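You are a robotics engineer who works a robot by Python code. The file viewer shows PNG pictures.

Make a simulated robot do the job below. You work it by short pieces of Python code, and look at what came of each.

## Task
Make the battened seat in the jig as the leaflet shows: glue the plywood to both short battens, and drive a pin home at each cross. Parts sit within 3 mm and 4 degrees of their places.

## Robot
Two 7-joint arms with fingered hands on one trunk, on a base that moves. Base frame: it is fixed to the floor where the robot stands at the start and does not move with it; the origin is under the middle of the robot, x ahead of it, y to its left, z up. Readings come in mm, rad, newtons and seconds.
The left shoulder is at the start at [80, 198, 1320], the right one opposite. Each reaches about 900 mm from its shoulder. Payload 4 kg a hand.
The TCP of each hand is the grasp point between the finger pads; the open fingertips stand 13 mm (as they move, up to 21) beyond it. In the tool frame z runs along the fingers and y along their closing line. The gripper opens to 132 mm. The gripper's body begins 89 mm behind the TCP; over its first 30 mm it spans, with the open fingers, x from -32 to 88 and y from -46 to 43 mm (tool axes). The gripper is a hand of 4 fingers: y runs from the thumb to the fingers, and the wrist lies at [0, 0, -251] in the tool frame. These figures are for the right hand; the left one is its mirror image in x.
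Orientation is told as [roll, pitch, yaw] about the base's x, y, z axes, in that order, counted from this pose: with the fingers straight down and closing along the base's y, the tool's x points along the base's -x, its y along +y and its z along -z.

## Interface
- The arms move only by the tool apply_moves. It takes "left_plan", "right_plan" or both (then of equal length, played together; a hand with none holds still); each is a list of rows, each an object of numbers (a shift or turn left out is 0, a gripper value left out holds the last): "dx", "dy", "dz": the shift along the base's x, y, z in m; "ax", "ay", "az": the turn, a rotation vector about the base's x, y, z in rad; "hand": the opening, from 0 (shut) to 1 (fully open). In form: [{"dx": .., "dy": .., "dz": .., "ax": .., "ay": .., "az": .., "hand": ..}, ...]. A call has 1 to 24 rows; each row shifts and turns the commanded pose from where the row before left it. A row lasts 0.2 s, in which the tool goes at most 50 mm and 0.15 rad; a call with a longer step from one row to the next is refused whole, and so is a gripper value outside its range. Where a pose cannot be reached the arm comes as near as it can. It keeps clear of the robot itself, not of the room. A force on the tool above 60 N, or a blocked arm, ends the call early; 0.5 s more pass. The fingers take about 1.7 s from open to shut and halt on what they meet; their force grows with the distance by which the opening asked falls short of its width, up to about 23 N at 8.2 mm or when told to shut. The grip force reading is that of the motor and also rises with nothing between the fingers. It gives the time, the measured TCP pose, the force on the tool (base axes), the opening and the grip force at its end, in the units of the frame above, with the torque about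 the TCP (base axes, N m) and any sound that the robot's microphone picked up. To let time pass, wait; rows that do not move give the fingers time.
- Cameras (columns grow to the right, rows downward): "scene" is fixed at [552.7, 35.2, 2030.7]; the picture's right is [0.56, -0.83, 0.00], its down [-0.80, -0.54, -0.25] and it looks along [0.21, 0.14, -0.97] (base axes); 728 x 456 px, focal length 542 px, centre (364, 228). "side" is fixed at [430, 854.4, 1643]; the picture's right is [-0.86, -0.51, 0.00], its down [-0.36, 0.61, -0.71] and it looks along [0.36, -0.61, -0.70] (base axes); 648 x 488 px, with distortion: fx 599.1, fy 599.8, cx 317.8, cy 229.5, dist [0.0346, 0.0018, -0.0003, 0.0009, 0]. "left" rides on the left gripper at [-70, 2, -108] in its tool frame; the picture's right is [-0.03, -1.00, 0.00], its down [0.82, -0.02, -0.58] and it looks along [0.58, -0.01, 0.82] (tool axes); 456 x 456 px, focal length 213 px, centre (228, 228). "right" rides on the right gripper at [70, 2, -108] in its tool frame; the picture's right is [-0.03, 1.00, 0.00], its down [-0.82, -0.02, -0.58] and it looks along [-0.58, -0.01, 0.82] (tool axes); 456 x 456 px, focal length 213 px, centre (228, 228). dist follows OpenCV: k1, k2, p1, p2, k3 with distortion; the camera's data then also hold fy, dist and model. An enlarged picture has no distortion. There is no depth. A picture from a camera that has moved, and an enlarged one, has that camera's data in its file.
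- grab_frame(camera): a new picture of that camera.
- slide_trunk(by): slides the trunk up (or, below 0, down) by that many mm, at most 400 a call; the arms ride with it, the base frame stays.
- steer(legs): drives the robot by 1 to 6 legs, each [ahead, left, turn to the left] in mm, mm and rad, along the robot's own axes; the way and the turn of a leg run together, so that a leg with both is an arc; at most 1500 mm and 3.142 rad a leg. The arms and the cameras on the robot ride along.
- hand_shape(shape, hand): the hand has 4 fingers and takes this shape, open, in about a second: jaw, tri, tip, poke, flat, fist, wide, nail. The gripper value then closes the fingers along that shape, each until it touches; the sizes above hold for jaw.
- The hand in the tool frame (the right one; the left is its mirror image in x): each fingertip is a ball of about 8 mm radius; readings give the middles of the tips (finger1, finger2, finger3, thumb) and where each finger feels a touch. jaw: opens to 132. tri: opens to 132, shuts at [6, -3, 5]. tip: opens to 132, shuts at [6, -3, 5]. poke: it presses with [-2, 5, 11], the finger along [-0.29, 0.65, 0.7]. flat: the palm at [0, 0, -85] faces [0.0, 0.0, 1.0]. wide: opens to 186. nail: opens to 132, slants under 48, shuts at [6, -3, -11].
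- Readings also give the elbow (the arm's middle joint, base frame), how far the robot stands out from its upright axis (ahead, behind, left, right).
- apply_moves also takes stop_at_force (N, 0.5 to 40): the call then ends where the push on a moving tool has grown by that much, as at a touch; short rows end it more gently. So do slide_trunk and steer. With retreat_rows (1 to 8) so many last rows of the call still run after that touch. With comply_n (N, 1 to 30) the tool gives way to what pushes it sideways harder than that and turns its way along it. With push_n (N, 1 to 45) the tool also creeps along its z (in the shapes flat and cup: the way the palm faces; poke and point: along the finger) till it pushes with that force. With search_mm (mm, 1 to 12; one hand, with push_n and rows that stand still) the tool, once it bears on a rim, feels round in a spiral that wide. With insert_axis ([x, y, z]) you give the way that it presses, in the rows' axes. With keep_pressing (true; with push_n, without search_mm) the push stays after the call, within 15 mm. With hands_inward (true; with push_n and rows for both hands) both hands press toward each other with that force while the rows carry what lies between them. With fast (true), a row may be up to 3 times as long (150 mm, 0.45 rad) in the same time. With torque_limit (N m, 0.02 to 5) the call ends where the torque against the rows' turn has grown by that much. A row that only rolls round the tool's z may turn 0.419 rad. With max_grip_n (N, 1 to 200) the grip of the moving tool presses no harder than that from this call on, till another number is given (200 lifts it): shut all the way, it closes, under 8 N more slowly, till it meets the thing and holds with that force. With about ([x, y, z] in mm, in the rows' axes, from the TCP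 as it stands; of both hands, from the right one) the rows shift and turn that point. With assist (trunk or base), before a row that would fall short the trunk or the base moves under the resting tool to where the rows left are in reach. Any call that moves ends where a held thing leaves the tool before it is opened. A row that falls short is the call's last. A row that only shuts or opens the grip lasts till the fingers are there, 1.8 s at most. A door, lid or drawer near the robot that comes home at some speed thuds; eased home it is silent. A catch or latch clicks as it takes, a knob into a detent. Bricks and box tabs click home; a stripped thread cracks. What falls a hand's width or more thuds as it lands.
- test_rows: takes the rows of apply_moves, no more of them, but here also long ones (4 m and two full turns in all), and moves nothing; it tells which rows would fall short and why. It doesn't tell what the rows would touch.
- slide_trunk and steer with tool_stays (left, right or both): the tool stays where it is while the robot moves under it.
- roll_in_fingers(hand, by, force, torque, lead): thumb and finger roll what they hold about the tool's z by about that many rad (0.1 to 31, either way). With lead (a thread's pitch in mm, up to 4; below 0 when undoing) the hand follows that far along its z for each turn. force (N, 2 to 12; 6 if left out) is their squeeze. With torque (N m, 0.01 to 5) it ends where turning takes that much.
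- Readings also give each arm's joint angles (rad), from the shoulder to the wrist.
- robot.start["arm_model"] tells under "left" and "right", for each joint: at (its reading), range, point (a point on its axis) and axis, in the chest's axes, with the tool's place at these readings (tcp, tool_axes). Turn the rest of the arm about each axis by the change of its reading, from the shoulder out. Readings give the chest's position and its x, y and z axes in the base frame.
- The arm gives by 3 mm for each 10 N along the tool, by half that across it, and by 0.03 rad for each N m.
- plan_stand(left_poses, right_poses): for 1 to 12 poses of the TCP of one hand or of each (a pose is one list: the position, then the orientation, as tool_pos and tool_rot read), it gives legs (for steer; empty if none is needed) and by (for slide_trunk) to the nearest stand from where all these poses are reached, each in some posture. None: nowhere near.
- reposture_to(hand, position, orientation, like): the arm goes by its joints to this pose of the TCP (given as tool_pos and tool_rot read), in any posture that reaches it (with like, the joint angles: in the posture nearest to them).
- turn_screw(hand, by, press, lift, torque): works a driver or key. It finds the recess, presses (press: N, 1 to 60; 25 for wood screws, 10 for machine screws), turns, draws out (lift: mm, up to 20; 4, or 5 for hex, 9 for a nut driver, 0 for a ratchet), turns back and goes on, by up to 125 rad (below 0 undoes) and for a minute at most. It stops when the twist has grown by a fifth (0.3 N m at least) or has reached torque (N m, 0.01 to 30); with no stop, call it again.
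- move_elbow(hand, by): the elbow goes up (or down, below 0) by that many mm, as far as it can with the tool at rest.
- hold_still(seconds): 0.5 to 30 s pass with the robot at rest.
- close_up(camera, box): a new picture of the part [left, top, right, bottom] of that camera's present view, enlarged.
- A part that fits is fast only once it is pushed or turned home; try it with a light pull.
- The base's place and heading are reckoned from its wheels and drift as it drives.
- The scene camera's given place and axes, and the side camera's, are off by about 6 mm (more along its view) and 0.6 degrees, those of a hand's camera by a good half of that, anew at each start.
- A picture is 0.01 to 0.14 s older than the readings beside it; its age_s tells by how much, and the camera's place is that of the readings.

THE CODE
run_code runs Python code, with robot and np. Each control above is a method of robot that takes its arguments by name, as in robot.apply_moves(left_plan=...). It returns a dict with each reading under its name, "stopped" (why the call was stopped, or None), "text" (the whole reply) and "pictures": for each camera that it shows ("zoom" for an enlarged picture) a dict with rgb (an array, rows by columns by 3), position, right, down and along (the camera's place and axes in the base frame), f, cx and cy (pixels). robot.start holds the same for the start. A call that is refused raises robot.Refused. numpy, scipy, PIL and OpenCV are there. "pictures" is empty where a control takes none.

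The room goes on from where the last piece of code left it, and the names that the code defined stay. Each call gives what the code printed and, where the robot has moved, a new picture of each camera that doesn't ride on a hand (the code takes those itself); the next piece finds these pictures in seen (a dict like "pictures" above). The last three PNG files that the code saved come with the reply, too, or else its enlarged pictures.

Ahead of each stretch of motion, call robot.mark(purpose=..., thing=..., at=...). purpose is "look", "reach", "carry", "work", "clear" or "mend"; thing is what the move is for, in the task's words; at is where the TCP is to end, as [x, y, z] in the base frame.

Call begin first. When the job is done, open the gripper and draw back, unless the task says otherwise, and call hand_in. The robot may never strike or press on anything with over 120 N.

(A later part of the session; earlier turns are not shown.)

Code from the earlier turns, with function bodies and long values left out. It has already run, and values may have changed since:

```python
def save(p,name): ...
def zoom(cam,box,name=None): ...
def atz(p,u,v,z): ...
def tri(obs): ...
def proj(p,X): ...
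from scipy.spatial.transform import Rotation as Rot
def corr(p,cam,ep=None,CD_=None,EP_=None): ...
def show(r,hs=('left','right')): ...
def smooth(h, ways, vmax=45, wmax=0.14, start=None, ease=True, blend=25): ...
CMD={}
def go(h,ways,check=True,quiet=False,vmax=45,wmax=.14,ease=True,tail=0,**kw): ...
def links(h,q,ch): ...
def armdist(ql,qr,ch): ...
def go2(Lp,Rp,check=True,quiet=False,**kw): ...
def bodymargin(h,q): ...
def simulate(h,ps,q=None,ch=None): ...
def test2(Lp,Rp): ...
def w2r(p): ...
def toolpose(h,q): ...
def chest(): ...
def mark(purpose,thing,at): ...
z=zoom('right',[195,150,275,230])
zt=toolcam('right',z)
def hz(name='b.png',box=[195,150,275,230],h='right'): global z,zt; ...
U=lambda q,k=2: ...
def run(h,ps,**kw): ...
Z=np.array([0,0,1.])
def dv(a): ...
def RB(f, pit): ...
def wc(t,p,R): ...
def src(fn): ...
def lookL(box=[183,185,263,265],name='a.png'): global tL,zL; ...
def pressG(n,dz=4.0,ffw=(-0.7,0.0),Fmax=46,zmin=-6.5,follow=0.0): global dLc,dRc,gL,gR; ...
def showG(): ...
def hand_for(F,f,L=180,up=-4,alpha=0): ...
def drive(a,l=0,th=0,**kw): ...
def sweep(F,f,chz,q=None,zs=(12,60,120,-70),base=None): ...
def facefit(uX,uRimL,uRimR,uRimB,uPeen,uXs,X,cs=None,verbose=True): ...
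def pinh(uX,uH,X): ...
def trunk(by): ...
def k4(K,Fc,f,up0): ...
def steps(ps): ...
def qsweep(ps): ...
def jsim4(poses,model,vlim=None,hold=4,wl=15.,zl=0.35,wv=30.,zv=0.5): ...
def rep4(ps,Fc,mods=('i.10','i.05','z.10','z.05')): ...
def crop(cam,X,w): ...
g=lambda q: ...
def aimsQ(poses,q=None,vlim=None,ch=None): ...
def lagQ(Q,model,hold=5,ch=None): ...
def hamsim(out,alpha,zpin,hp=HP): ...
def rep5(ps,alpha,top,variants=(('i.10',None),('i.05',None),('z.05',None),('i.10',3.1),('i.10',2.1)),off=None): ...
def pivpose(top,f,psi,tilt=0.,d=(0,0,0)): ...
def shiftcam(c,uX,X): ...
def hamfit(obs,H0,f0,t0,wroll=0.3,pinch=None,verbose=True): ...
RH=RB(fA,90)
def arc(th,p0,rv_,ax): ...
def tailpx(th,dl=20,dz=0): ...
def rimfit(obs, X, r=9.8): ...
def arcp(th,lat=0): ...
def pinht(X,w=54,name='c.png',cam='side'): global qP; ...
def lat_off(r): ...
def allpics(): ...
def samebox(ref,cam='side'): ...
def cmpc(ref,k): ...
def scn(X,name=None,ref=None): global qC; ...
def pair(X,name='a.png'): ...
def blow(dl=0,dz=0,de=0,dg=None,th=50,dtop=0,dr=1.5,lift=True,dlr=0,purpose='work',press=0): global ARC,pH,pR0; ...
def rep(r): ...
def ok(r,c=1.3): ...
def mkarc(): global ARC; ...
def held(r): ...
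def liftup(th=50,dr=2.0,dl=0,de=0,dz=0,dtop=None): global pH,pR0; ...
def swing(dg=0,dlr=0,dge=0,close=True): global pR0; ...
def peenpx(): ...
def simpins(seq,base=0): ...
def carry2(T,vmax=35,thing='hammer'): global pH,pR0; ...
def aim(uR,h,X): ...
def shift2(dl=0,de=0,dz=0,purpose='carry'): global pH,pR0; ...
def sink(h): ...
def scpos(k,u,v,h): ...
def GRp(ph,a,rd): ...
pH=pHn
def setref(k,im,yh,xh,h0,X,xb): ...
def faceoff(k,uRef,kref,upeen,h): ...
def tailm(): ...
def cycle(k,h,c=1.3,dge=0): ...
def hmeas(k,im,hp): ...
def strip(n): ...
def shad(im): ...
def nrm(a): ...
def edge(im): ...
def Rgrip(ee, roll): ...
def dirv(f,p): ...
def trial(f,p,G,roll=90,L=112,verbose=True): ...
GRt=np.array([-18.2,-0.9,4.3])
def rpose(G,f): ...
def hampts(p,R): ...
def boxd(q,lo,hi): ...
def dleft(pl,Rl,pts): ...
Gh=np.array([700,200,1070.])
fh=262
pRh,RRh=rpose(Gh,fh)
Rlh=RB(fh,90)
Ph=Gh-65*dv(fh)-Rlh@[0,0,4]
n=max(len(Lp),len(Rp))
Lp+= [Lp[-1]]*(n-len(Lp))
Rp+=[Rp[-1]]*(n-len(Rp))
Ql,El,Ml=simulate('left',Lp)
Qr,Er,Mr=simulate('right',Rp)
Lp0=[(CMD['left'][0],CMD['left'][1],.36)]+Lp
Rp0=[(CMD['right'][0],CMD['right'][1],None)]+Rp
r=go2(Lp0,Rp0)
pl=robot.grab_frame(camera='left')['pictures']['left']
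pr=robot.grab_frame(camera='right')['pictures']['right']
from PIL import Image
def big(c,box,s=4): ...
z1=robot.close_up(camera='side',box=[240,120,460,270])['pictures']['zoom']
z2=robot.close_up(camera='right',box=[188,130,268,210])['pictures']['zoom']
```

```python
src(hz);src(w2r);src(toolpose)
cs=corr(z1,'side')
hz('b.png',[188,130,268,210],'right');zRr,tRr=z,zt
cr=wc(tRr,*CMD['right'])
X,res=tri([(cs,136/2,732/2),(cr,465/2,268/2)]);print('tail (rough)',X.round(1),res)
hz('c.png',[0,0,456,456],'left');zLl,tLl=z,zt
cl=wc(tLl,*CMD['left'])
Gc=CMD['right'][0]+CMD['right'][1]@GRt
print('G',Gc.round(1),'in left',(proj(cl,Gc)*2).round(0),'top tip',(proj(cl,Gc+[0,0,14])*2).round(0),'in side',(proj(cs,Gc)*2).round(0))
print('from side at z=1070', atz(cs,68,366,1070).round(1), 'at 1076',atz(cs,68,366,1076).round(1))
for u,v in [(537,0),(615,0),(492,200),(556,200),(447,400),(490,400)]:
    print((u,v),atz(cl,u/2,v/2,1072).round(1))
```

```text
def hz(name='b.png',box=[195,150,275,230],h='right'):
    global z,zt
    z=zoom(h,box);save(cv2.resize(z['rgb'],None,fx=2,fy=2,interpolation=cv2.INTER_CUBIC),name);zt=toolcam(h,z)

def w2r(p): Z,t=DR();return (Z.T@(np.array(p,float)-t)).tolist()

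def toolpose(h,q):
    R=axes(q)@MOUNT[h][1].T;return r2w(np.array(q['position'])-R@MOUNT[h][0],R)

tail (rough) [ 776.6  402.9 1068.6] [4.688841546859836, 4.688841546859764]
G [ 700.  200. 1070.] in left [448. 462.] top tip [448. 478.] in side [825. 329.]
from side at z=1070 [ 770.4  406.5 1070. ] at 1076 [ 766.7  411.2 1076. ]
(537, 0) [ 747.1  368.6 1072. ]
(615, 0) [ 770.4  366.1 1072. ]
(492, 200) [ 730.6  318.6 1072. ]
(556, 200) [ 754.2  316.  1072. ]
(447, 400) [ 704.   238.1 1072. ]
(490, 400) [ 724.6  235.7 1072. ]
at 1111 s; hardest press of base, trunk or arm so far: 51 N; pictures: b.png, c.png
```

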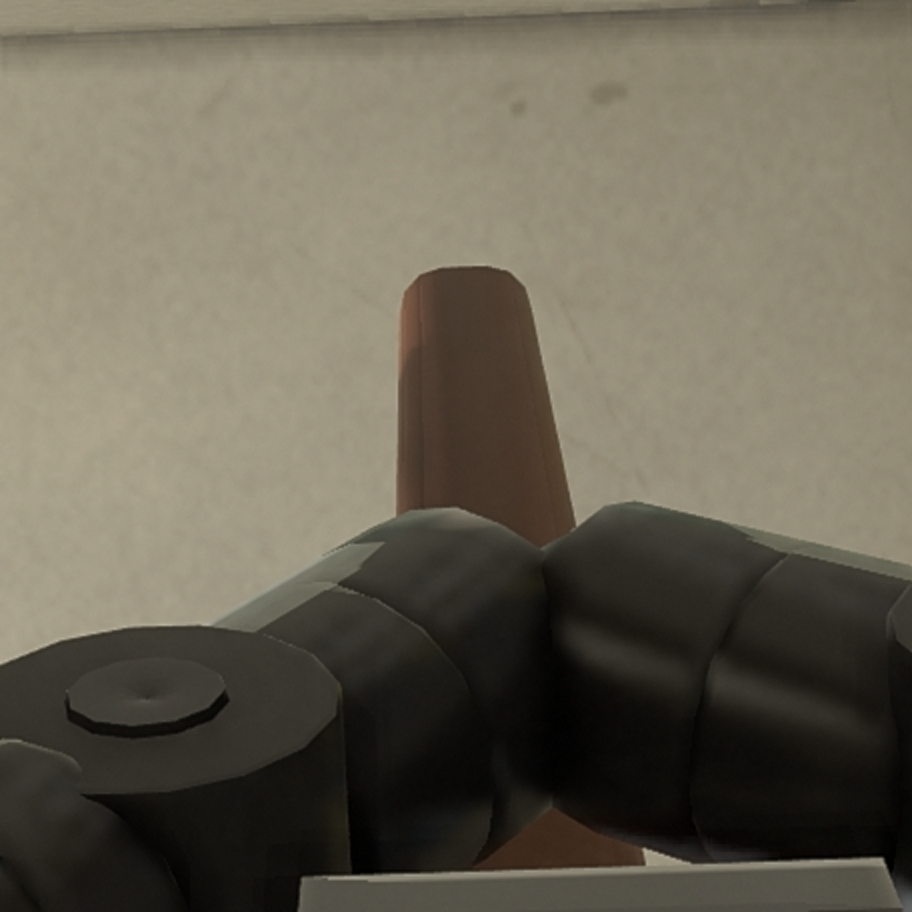

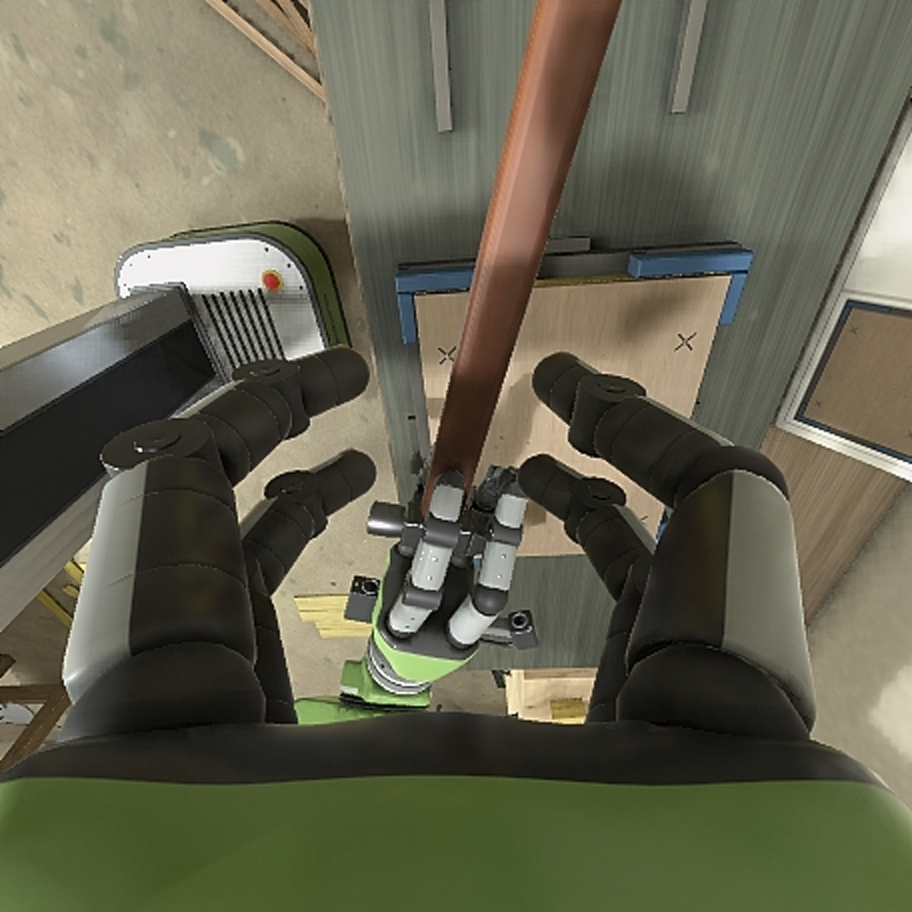

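```python
fh=251.2;Gh=np.array([701.5,200,1070.]);Rlh=RB(fh,90);Ph=Gh-65*dv(fh)+[0,0,5]
mark('reach','hammer',Ph)
r=go('left',[(Ph+[0,0,32],Rlh,.36,22),(Ph,Rlh,.36,14)],tail=1,stop_at_force=6)
pl=robot.grab_frame(camera='left')['pictures']['left'];save(U(pl),'a.png')
z1=robot.close_up(camera='side',box=[300,130,440,230])['pictures']['zoom'];save(U(z1),'b.png')
```

```text
t 1114.0 stopped: None
  left [722.2, 264.2, 1074.9] [ 0.4 -0.5 71.8] F [0.6, -0.3, -0.9] T [-0.02, 0.01, 0.02] gap 49.3 grip 0.1 q [0.061, 0.18, 1.173, 0.536, 0.913, -2.419, -2.609]
  >> left joints allow a turn about the tool's z of: [0.698, -5.76] | hardest press of base, trunk or arm so far: 51 N | stops so far: 2
  cmd [ 722.4  261.5 1075. ] read-cmd [-3.3 -0.8 -0.1] cam-cmd [-2.8 -2.5 -0.1] [0.53 0.12 0.71] meanF None
at 1114 s; hardest press of base, trunk or arm so far: 51 N; pictures: scene, side, a.png, b.png
```

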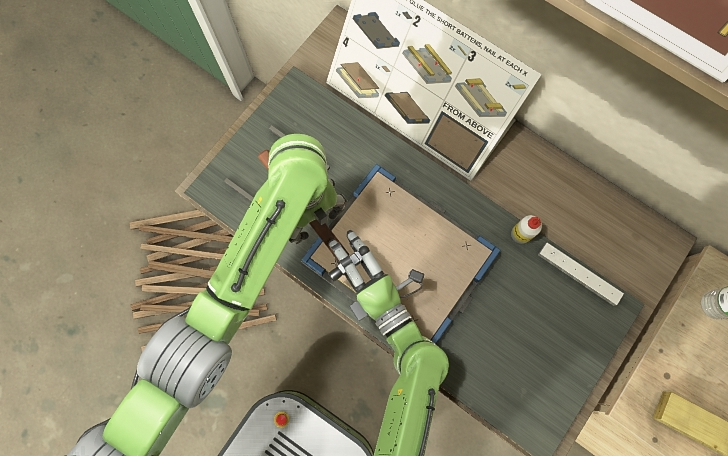

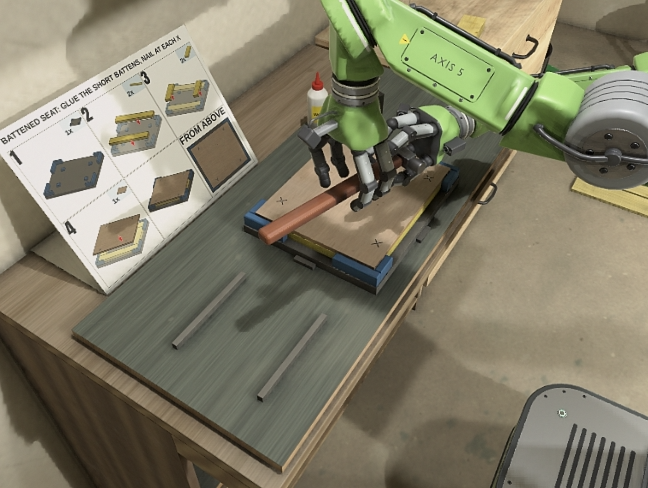

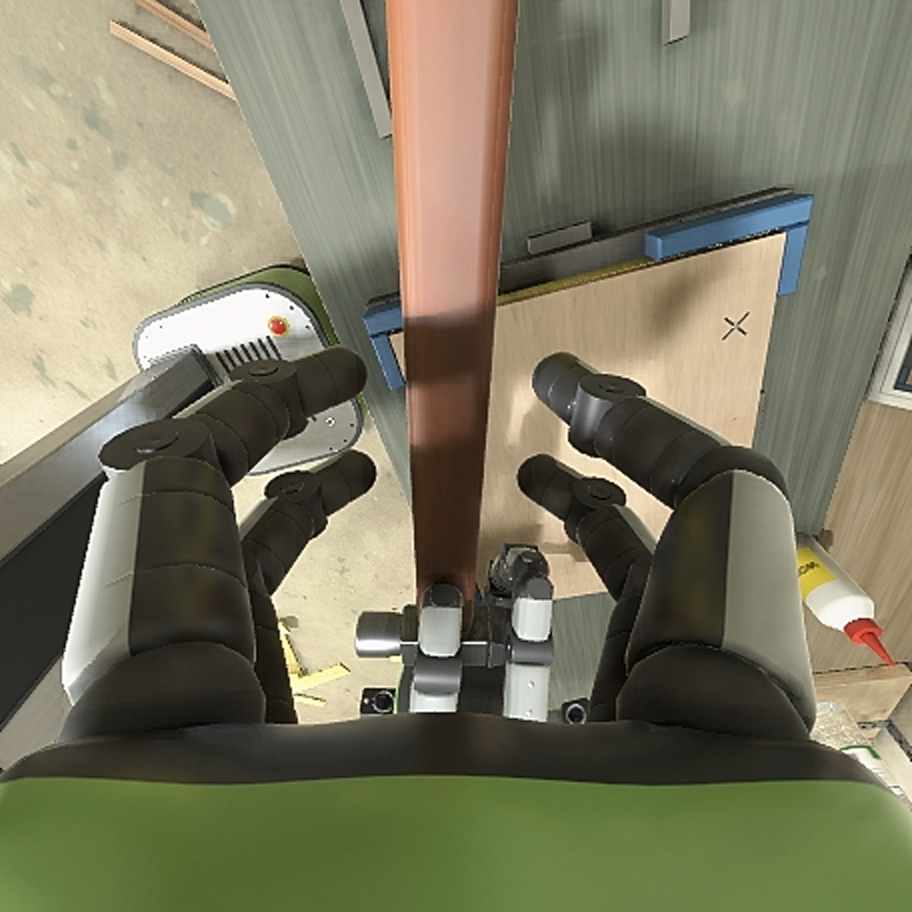

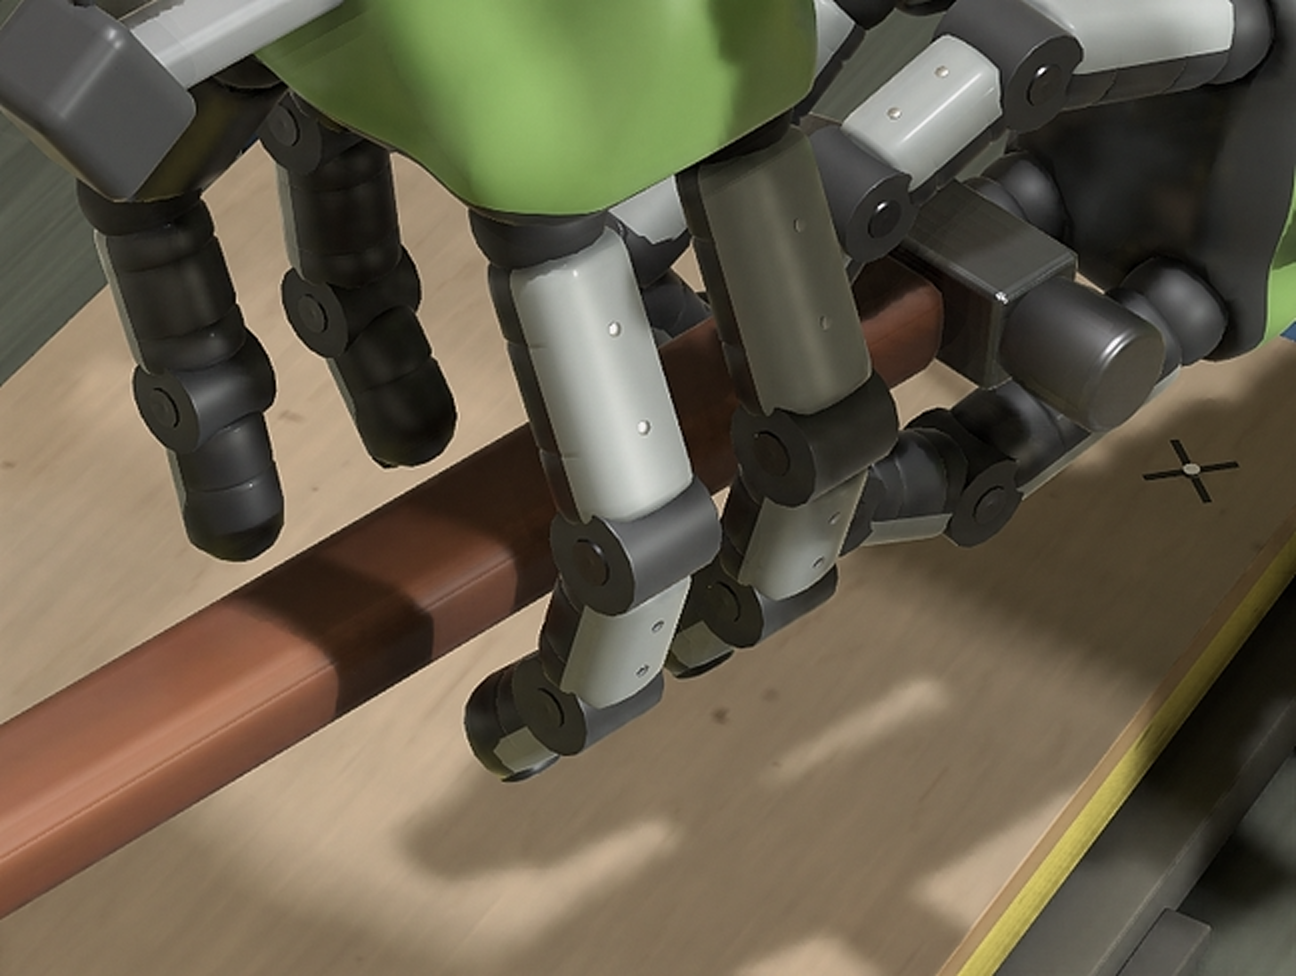

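```python
r=run('left',[(Ph,Rlh,0.)],max_grip_n=200)
show(r)
print(robot.start['right_tool_pos'],np.degrees(robot.start['right_tool_rot']),robot.start['right_joint angles'],robot.start['left_tool_pos'],robot.start['left_joint angles'],robot.start['chest position'])
pR,RR=CMD['right']
def RZ(a): return Rot.from_rotvec([0,0,np.radians(a)]).as_matrix()
for tgt,ya,pit in [((640,-130,1170),-25,0),((660,-150,1170),-40,0),((680,-150,1180),-40,20),((620,-120,1150),-10,20),((700,-170,1180),-55,20)]:
    Rt=RZ(ya)@RR;ax=np.cross(Z,Rt[:,2]);Rt=Rot.from_rotvec(np.radians(pit)*ax/np.linalg.norm(ax)).as_matrix()@Rt
    ps=smooth('right',[(pR-95*RR[:,2],RR,.4),(tgt,Rt,.4)])
    Q,E,M=simulate('right',ps);print(tgt,ya,pit,len(ps),'err %.1f'%E.max(),'marg',M.round(0),Q[-1].round(2),'dq %.2f'%np.abs(np.diff(Q,axis=0)).max())
Pc=np.array([785,110,1065.])
ways=[(Ph+(Pc-Ph)*k,RB(fh+(447.3-fh)*k,90)) for k in (1/3,2/3,1)]
pl_=smooth('left',ways);Q,E,M=simulate('left',pl_);print(len(pl_),E.max().round(1),M.min().round(0));print(Q[::4].round(2),Q[-1].round(2))
```

```text
t 1115.9 stopped: None
  left [722.1, 264.1, 1075.0] [ 0.3 -0.5 71.8] F [-0.6, -0.3, -0.6] T [0.01, -0.02, -0.06] gap 20.8 grip 23.3 q [0.061, 0.18, 1.175, 0.538, 0.913, -2.419, -2.609]
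  >> left joints allow a turn about the tool's z of: [0.698, -5.76] | hardest press of base, trunk or arm so far: 51 N | stops so far: 2
 tips [[-18.1, 17.4, 4.5], [17.9, 16.6, 4.1], [18.0, -16.3, 6.0], [-18.0, -17.2, 3.9]] touch [[-17.8, 11.8, 3.8], [17.9, 12.0, 5.7], [18.0, -12.0, 5.0], [-17.5, -11.6, 3.7]] meanF [-0.08, 0.15, -0.06]
t 1115.9 stopped: None
  left [722.1, 264.1, 1075.0] [ 0.3 -0.5 71.8] F [-0.6, -0.3, -0.6] T [0.01, -0.02, -0.06] gap 20.8 grip 23.3 q [0.061, 0.18, 1.175, 0.538, 0.913, -2.419, -2.609]
  right [715.0, 187.6, 1070.9] [-89.7  -0.3 157. ] F [-0.7, 0.3, -2.2] T [-0.02, -0.06, 0.0] gap 5.7 grip 22.9 q [-0.304, -0.147, 1.059, 0.377, 2.08, -1.042, 1.492]
  >> left joints allow a turn about the tool's z of: [0.698, -5.76] | hardest press of base, trunk or arm so far: 51 N | stops so far: 2
[616.3, -3.8, 1078.6] [ 0.         -0.05729578 -0.05729578] [-0.346, 0.723, 0.78, 0.56, 1.843, 2.864, 0.618] [428.4, 314.0, 985.8] [0.321, -0.572, 1.665, 0.946, 1.213, -2.773, 2.463] [3.0, 1.7, 1319.9]
(640, -130, 1170) -25 0 9 err 0.0 marg [ 78.  58.  39.  20.  -3. -19. -29. -30. -29.] [ 0.5  -1.14  1.65  0.98  2.   -1.44  1.91] dq 0.17
(660, -150, 1170) -40 0 10 err 0.0 marg [ 79.  60.  42.  20.   0. -18. -31. -36. -34. -34.] [ 0.4  -1.14  1.42  1.29  1.83 -1.    1.85] dq 0.21
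(680, -150, 1180) -40 20 10 err 0.0 marg [ 79.  60.  41.  17.  -5. -22. -31. -36. -36. -36.] [ 0.32 -1.14  1.62  1.33  1.23 -1.15  2.49] dq 0.19
(620, -120, 1150) -10 20 9 err 0.0 marg [ 79.  59.  41.  22.  -0. -15. -19. -18. -15.] [ 0.49 -0.95  1.65  1.02  1.79 -1.86  2.34] dq 0.16
(700, -170, 1180) -55 20 11 err 3.1 marg [ 79.  59.  40.  16.  -4. -21. -30. -36. -36. -36. -36.] [ 0.18 -1.14  1.56  1.41  0.77 -0.84  2.8 ] dq 0.27
26 0.0 153.0
[[ 0.07  0.21  1.15  0.52  0.91 -2.4  -2.57]
 [ 0.02  0.25  1.19  0.39  0.84 -2.3  -2.04]
 [-0.03  0.31  1.2   0.26  0.78 -2.21 -1.5 ]
 [-0.07  0.38  1.19  0.14  0.73 -2.12 -0.96]
 [-0.12  0.47  1.14  0.04  0.69 -2.04 -0.42]
 [-0.16  0.56  1.04  0.04  0.67 -2.02  0.16]
 [-0.2   0.66  0.92  0.04  0.65 -1.98  0.73]] [-0.2   0.67  0.9   0.04  0.65 -1.98  0.8 ]
at 1116 s; hardest press of base, trunk or arm so far: 51 N; pictures: scene, side
```

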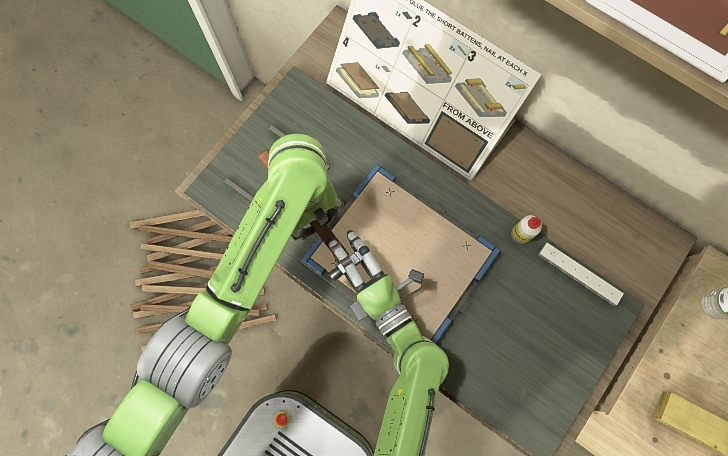

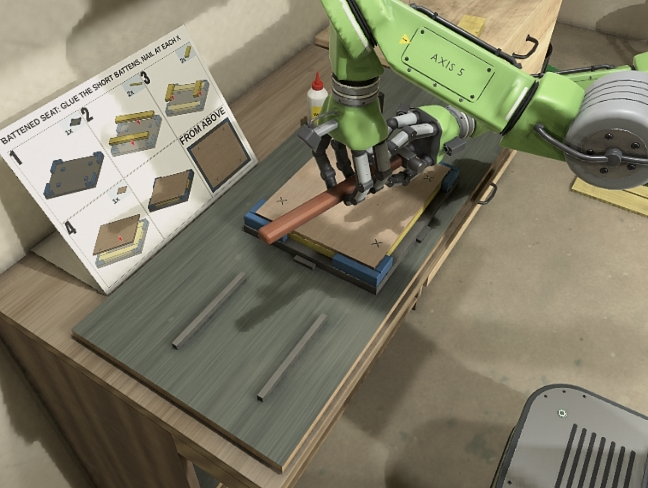

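```python
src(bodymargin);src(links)
out=[]
for tgt in [(700,-140,1130),(740,-140,1200),(700,-200,1130),(760,-180,1200),(700,-140,1230),(740,-100,1220)]:
  for ya in (0,15,-15):
    for pit in (0,25,50):
      for roll in (0,-40,40):
        Rt=RZ(ya)@RR@Rot.from_rotvec([0,0,np.radians(roll)]).as_matrix();ax=np.cross(Z,Rt[:,2]);Rt=Rot.from_rotvec(np.radians(pit)*ax/np.linalg.norm(ax)).as_matrix()@Rt
        ps=smooth('right',[(pR-65*RR[:,2],RR,.4),(tgt,Rt,.4)])
        Q,E,M=simulate('right',ps);out.append((M.min(),E.max(),tgt,ya,pit,roll,len(ps),Q[-1].round(2),np.abs(np.diff(Q,axis=0)).max().round(2)))
out=[o for o in out if o[1]<1];out.sort(key=lambda o:-o[0])
for o in out[:25]: print(round(o[0]),*o[2:])
```

```text
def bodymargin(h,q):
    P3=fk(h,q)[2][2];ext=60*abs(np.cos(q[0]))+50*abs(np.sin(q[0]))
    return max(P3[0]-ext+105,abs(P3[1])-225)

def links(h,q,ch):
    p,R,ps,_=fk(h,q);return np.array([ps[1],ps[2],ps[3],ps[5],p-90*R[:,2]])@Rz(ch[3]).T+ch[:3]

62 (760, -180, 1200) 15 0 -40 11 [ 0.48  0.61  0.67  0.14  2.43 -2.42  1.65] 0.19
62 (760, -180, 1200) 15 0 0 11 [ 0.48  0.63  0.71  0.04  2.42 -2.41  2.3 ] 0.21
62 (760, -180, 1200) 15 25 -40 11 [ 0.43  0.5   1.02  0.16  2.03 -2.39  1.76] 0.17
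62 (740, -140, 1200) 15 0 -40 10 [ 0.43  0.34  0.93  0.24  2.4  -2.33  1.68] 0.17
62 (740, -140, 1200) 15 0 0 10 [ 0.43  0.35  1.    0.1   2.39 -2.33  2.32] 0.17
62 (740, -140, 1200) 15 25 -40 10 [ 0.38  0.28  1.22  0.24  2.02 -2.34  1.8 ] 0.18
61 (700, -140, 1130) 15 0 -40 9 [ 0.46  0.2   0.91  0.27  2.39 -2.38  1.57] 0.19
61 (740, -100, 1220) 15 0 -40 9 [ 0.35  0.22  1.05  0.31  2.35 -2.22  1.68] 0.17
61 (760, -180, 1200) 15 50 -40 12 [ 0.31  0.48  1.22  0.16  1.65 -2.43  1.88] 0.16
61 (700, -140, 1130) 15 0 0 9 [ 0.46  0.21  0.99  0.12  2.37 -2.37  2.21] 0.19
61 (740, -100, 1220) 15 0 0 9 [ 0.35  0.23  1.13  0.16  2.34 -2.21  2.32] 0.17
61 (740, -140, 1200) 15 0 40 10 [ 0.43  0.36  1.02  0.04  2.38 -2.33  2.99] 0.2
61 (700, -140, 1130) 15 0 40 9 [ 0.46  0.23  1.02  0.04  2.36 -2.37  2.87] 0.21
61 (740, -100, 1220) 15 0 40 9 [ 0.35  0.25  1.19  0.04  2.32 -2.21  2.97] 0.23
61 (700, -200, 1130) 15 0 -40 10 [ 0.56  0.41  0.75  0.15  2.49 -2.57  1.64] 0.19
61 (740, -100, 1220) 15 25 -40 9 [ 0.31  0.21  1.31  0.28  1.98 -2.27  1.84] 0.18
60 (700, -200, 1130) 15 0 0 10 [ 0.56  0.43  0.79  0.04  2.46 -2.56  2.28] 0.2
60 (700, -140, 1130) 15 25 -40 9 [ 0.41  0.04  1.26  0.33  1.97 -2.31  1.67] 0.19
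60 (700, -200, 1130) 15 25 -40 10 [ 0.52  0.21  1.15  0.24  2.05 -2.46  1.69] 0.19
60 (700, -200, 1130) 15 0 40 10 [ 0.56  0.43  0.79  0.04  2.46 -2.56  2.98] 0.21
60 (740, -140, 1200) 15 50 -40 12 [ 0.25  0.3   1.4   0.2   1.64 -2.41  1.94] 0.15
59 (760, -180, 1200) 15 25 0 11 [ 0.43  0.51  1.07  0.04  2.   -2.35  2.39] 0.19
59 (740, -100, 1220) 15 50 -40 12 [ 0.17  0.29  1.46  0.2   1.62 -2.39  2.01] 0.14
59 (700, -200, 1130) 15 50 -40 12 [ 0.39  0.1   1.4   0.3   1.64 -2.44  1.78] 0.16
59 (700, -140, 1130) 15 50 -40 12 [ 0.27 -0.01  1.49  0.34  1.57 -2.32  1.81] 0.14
at 1116 s; hardest press of base, trunk or arm so far: 51 N; pictures: none, as the robot has not moved
```

```python
def dright(p,R,pts):
    q=(pts-p)@R
    return min(boxd(q,(-28,26,-90),(28,70,13)).min(),boxd(q,(-28,-70,-90),(28,-26,13)).min(),boxd(q,(-35,-46,-260),(95,46,-85)).min())
def hamL(p,R):
    H=p+R@[108,0,5];e=R[:,0];n=np.cross(Z,e)
    return np.array([H-s*e for s in np.linspace(0,267,19)]+[H+s*n+t*e for s in(-40,-20,20,43) for t in(-10,10)])
Rt=RZ(15)@RR@Rot.from_rotvec([0,0,np.radians(-35)]).as_matrix();ax=np.cross(Z,Rt[:,2]);Rt=Rot.from_rotvec(np.radians(20)*ax/np.linalg.norm(ax)).as_matrix()@Rt
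pPark=np.array([705,-130,1215.])
Rp=smooth('right',[(pR-90*RR[:,2]+[10,0,0],RR,.4,30),(pPark,Rt,.4,32)]);Rp=[(a,b,.4) for a,b,c in Rp]
Pc=np.array([775,115,1075.])
ways=[(Ph+(Pc-Ph)*k,RB(fh+(447.3-fh)*k,90)) for k in (1/3,2/3,1)]
Lp=[(Ph,Rlh,None)]*3+smooth('left',ways,wmax=.145)
n=max(len(Lp),len(Rp));print(len(Lp),len(Rp));Lp+=[Lp[-1]]*(n-len(Lp));Rp+=[Rp[-1]]*(n-len(Rp))
Ql,El,Ml=simulate('left',Lp);Qr,Er,Mr=simulate('right',Rp)
for i in range(n):
    hp=hamL(*Lp[i][:2]);print(i,Rp[i][0].round(0),'head',hp[0].round(0),'tail',hp[18].round(0),'d %.0f'%dright(*Rp[i][:2],hp),'arm %.0f'%armdist(Ql[i],Qr[i],chest()),'m %.0f %.0f'%(Ml[i],Mr[i]),'e %.1f %.1f'%(El[i],Er[i]))
print(Ql[-1].round(2),Qr[-1].round(2))
print(test2(Lp[1::2]+[Lp[-1]],Rp[1::2]+[Rp[-1]]))
```

```text
28 13
0 [ 711.  175. 1069.] head [ 688.  159. 1070.] tail [ 774.  412. 1070.] d 25 arm 199 m 152 83 e 0.0 0.0
1 [ 702.  148. 1070.] head [ 688.  159. 1070.] tail [ 774.  412. 1070.] d 25 arm 225 m 152 71 e 0.0 0.0
2 [ 694.  120. 1070.] head [ 688.  159. 1070.] tail [ 774.  412. 1070.] d 28 arm 251 m 152 61 e 0.0 0.0
3 [ 690.   93. 1078.] head [ 696.  154. 1070.] tail [ 764.  412. 1070.] d 40 arm 271 m 153 57 e 0.0 0.0
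4 [ 692.   67. 1094.] head [ 713.  145. 1070.] tail [ 744.  410. 1070.] d 54 arm 285 m 155 60 e 0.0 0.0
5 [ 694.   41. 1110.] head [ 731.  138. 1070.] tail [ 724.  405. 1070.] d 72 arm 301 m 157 60 e 0.0 0.0
6 [ 696.   14. 1126.] head [ 748.  134. 1070.] tail [ 703.  397. 1070.] d 96 arm 319 m 159 62 e 0.0 0.0
7 [ 697.  -12. 1143.] head [ 766.  131. 1070.] tail [ 683.  385. 1070.] d 123 arm 337 m 161 67 e 0.0 0.0
8 [ 699.  -38. 1159.] head [ 782.  131. 1070.] tail [ 665.  371. 1070.] d 153 arm 357 m 163 75 e 0.0 0.0
9 [ 701.  -65. 1175.] head [ 798.  133. 1070.] tail [ 647.  353. 1070.] d 184 arm 376 m 165 85 e 0.0 0.0
10 [ 702.  -91. 1191.] head [ 812.  136. 1070.] tail [ 632.  333. 1070.] d 218 arm 394 m 167 97 e 0.0 0.0
11 [ 704. -117. 1207.] head [ 825.  141. 1070.] tail [ 618.  311. 1070.] d 254 arm 395 m 169 111 e 0.0 0.0
12 [ 705. -130. 1215.] head [ 836.  148. 1070.] tail [ 607.  286. 1070.] d 275 arm 395 m 171 118 e 0.0 0.0
13 [ 705. -130. 1215.] head [ 845.  155. 1070.] tail [ 599.  260. 1070.] d 285 arm 395 m 173 118 e 0.0 0.0
14 [ 705. -130. 1215.] head [ 852.  164. 1070.] tail [ 594.  232. 1070.] d 295 arm 395 m 176 118 e 0.0 0.0
15 [ 705. -130. 1215.] head [ 857.  173. 1070.] tail [ 592.  204. 1070.] d 303 arm 395 m 178 118 e 0.0 0.0
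16 [ 705. -130. 1215.] head [ 860.  182. 1070.] tail [ 593.  175. 1070.] d 312 arm 395 m 181 118 e 0.0 0.0
17 [ 705. -130. 1215.] head [ 861.  191. 1070.] tail [ 597.  146. 1070.] d 303 arm 391 m 184 118 e 0.0 0.0
18 [ 705. -130. 1215.] head [ 859.  200. 1070.] tail [ 605.  118. 1070.] d 279 arm 385 m 186 118 e 0.0 0.0
19 [ 705. -130. 1215.] head [ 856.  208. 1070.] tail [ 616.   91. 1070.] d 254 arm 380 m 188 118 e 0.0 0.0
20 [ 705. -130. 1215.] head [ 850.  215. 1070.] tail [ 629.   65. 1070.] d 232 arm 374 m 190 118 e 0.0 0.0
21 [ 705. -130. 1215.] head [ 843.  221. 1070.] tail [ 646.   41. 1070.] d 207 arm 369 m 193 118 e 0.0 0.0
22 [ 705. -130. 1215.] head [ 834.  226. 1070.] tail [ 664.   20. 1070.] d 186 arm 363 m 195 118 e 0.0 0.0
23 [ 705. -130. 1215.] head [ 823.  229. 1070.] tail [ 685.    0. 1070.] d 166 arm 358 m 197 118 e 0.0 0.0
24 [ 705. -130. 1215.] head [ 812.  230. 1070.] tail [ 707.  -16. 1070.] d 149 arm 352 m 200 118 e 0.0 0.0
25 [ 705. -130. 1215.] head [ 799.  228. 1070.] tail [ 731.  -30. 1070.] d 137 arm 347 m 202 118 e 0.0 0.0
26 [ 705. -130. 1215.] head [ 787.  225. 1070.] tail [ 755.  -40. 1070.] d 133 arm 341 m 205 118 e 0.0 0.0
27 [ 705. -130. 1215.] head [ 780.  223. 1070.] tail [ 768.  -44. 1070.] d 133 arm 338 m 206 118 e 0.0 0.0
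[-0.2   0.6   1.01  0.04  0.68 -2.03  0.82] [ 0.4   0.07  1.39  0.3   2.15 -2.38  1.96]
every row is in reach
left fingertips at the last pose, as now bent (base frame): [[791.0, 98.0, 1071.0], [793.0, 134.0, 1070.0], [759.0, 136.0, 1070.0], [757.0, 100.0, 1071.0]]
right fingertips at the last pose, as now bent (base frame): [[723.0, -126.0, 1222.0], [697.0, -132.0, 1196.0], [683.0, -122.0, 1217.0], [718.0, -122.0, 1229.0]]
at 1116 s; hardest press of base, trunk or arm so far: 51 N; pictures: scene, side
```

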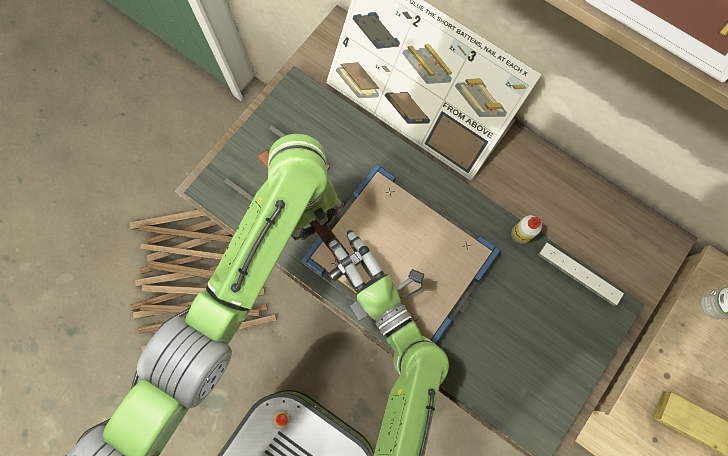

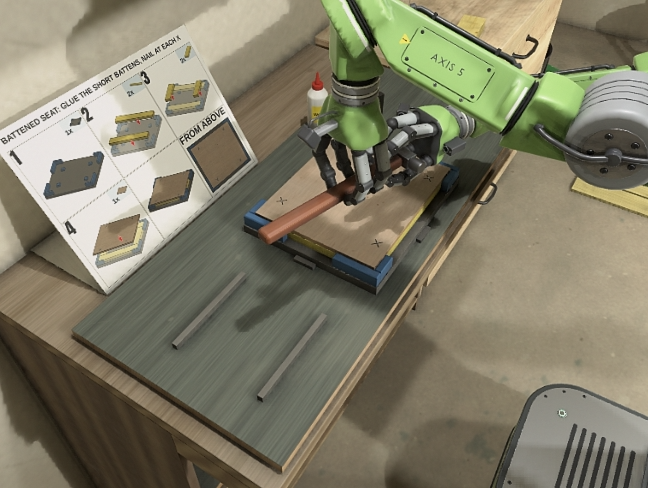

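```python
mark('clear','hammer',pPark)
r=run('right',[(pR,RR,.4)])
print(r['left_contact_force'],r['left_torque'],r['left_finger_gap'],r.get('left_touch'))
if r['stopped'] is None and r['left_finger_gap']>17:
    mark('carry','hammer',Pc)
    r=go2(Lp,Rp)
pl=robot.grab_frame(camera='left')['pictures']['left'];save(U(pl),'a.png')
```

```text
t 1117.7 stopped: None
  right [715.3, 190.2, 1071.2] [-89.8  -0.6 157. ] F [-0.1, -1.0, -0.1] T [0.05, -0.01, 0.01] gap 52.2 grip 0.1 q [-0.305, -0.145, 1.059, 0.377, 2.08, -1.038, 1.492]
  >> right joints allow a turn about the tool's z of: [1.571, -4.712] | hardest press of base, trunk or arm so far: 51 N | stops so far: 2
 tips [[17.9, 34.0, 5.1], [-18.1, 35.6, 5.5], [-18.5, -35.7, 5.0], [18.0, -34.3, 5.0]] touch None meanF [0.05, -0.09, -0.8]
[0.0, -0.3, 0.2] [0.21, -0.06, 0.0] 21.2 [[-18.4, 11.6, 3.6], [18.2, 12.9, 4.8], [17.8, -12.0, 4.3], [-18.3, -11.5, 4.2]]
t 1125.3 stopped: None
  left [774.3, 117.3, 1075.2] [  0.1  -0.3 -92.1] F [0.5, 1.0, 0.6] T [-0.22, 0.01, -0.02] gap 21.1 grip 22.9 q [-0.195, 0.565, 1.087, 0.021, 0.696, -2.049, 0.838]
  right [705.4, -129.6, 1216.7] [ -65.3   32.1 -174.5] F [0.2, -0.3, 0.3] T [-0.02, -0.02, -0.02] gap 52.2 grip 0.1 q [0.412, 0.058, 1.447, 0.264, 2.166, -2.405, 1.976]
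  >> left joints allow a turn about the tool's z of: [4.189, -2.094] | right joints allow a turn about the tool's z of: [1.047, -5.411] | hardest press of base, trunk or arm so far: 51 N | stops so far: 2
   left read-cmd [-3.5 -1.1  0.2] meanF None touch [[-18.5, 11.7, 4.0], [18.1, 11.2, 4.8], [17.3, -11.5, 5.1], [-18.5, -12.3, 4.2]]
   right read-cmd [-2.1 -3.1  1.7] meanF None touch None
at 1125 s; hardest press of base, trunk or arm so far: 51 N; pictures: scene, side, a.png
```

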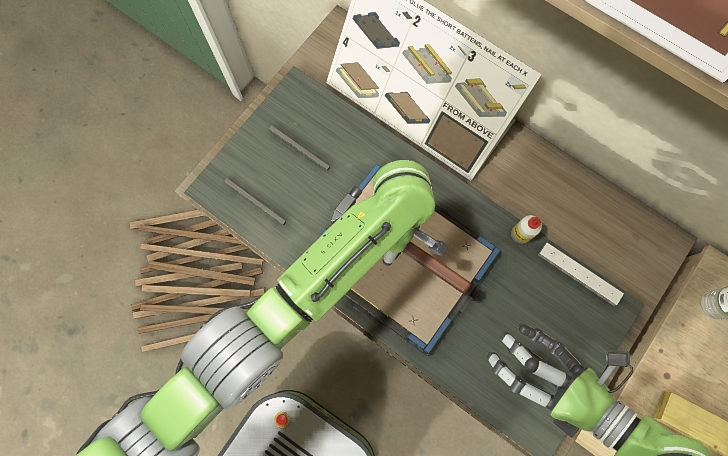

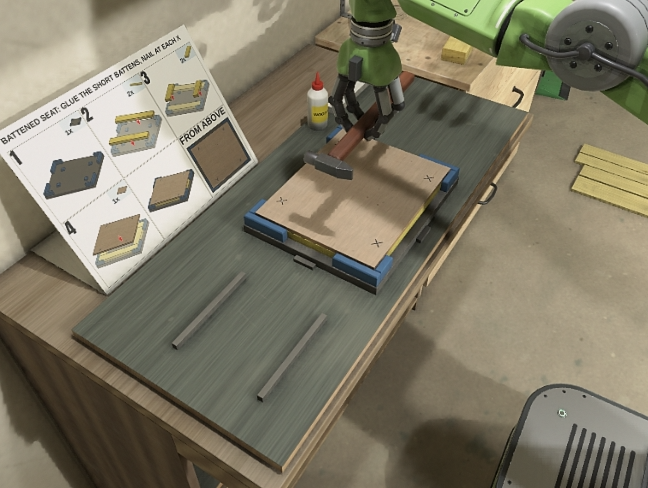

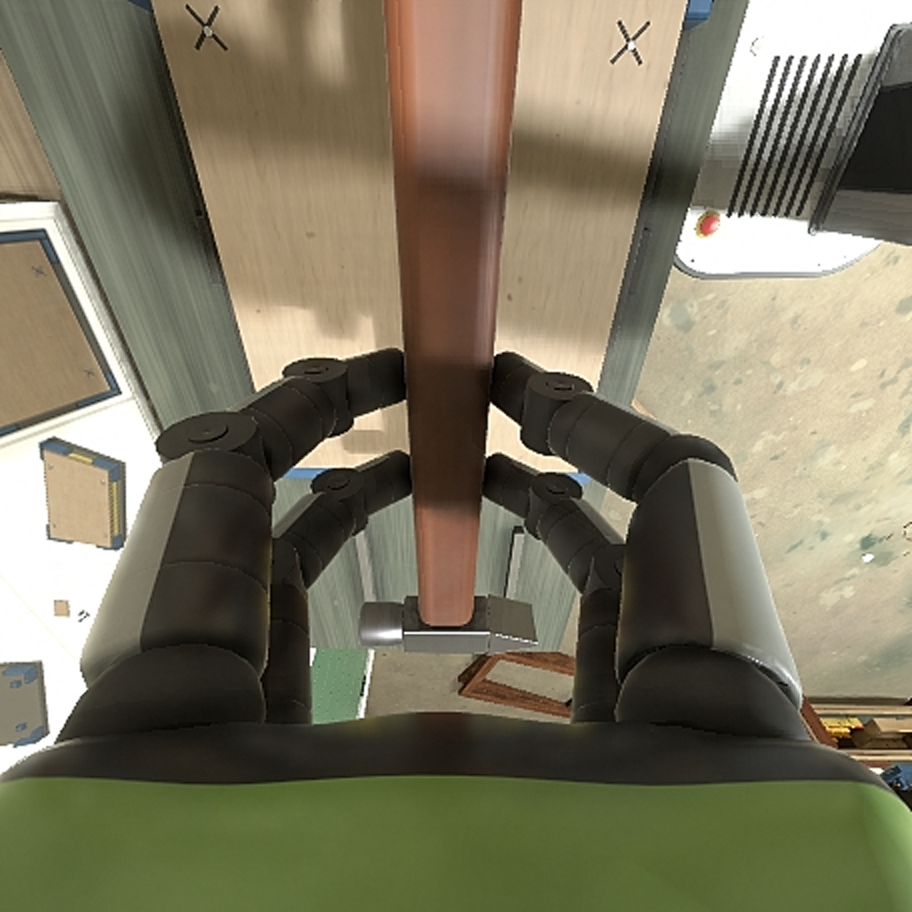

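```python
z1=zoom('side',[0,20,270,300]);save(U(z1),'a.png')
z2=zoom('side',[235,130,470,300]);save(U(z2),'b.png')
z3=zoom('scene',[320,0,550,185]);save(U(z3),'c.png')
```

```text
at 1125 s; hardest press of base, trunk or arm so far: 51 N; pictures: a.png, b.png, c.png
```

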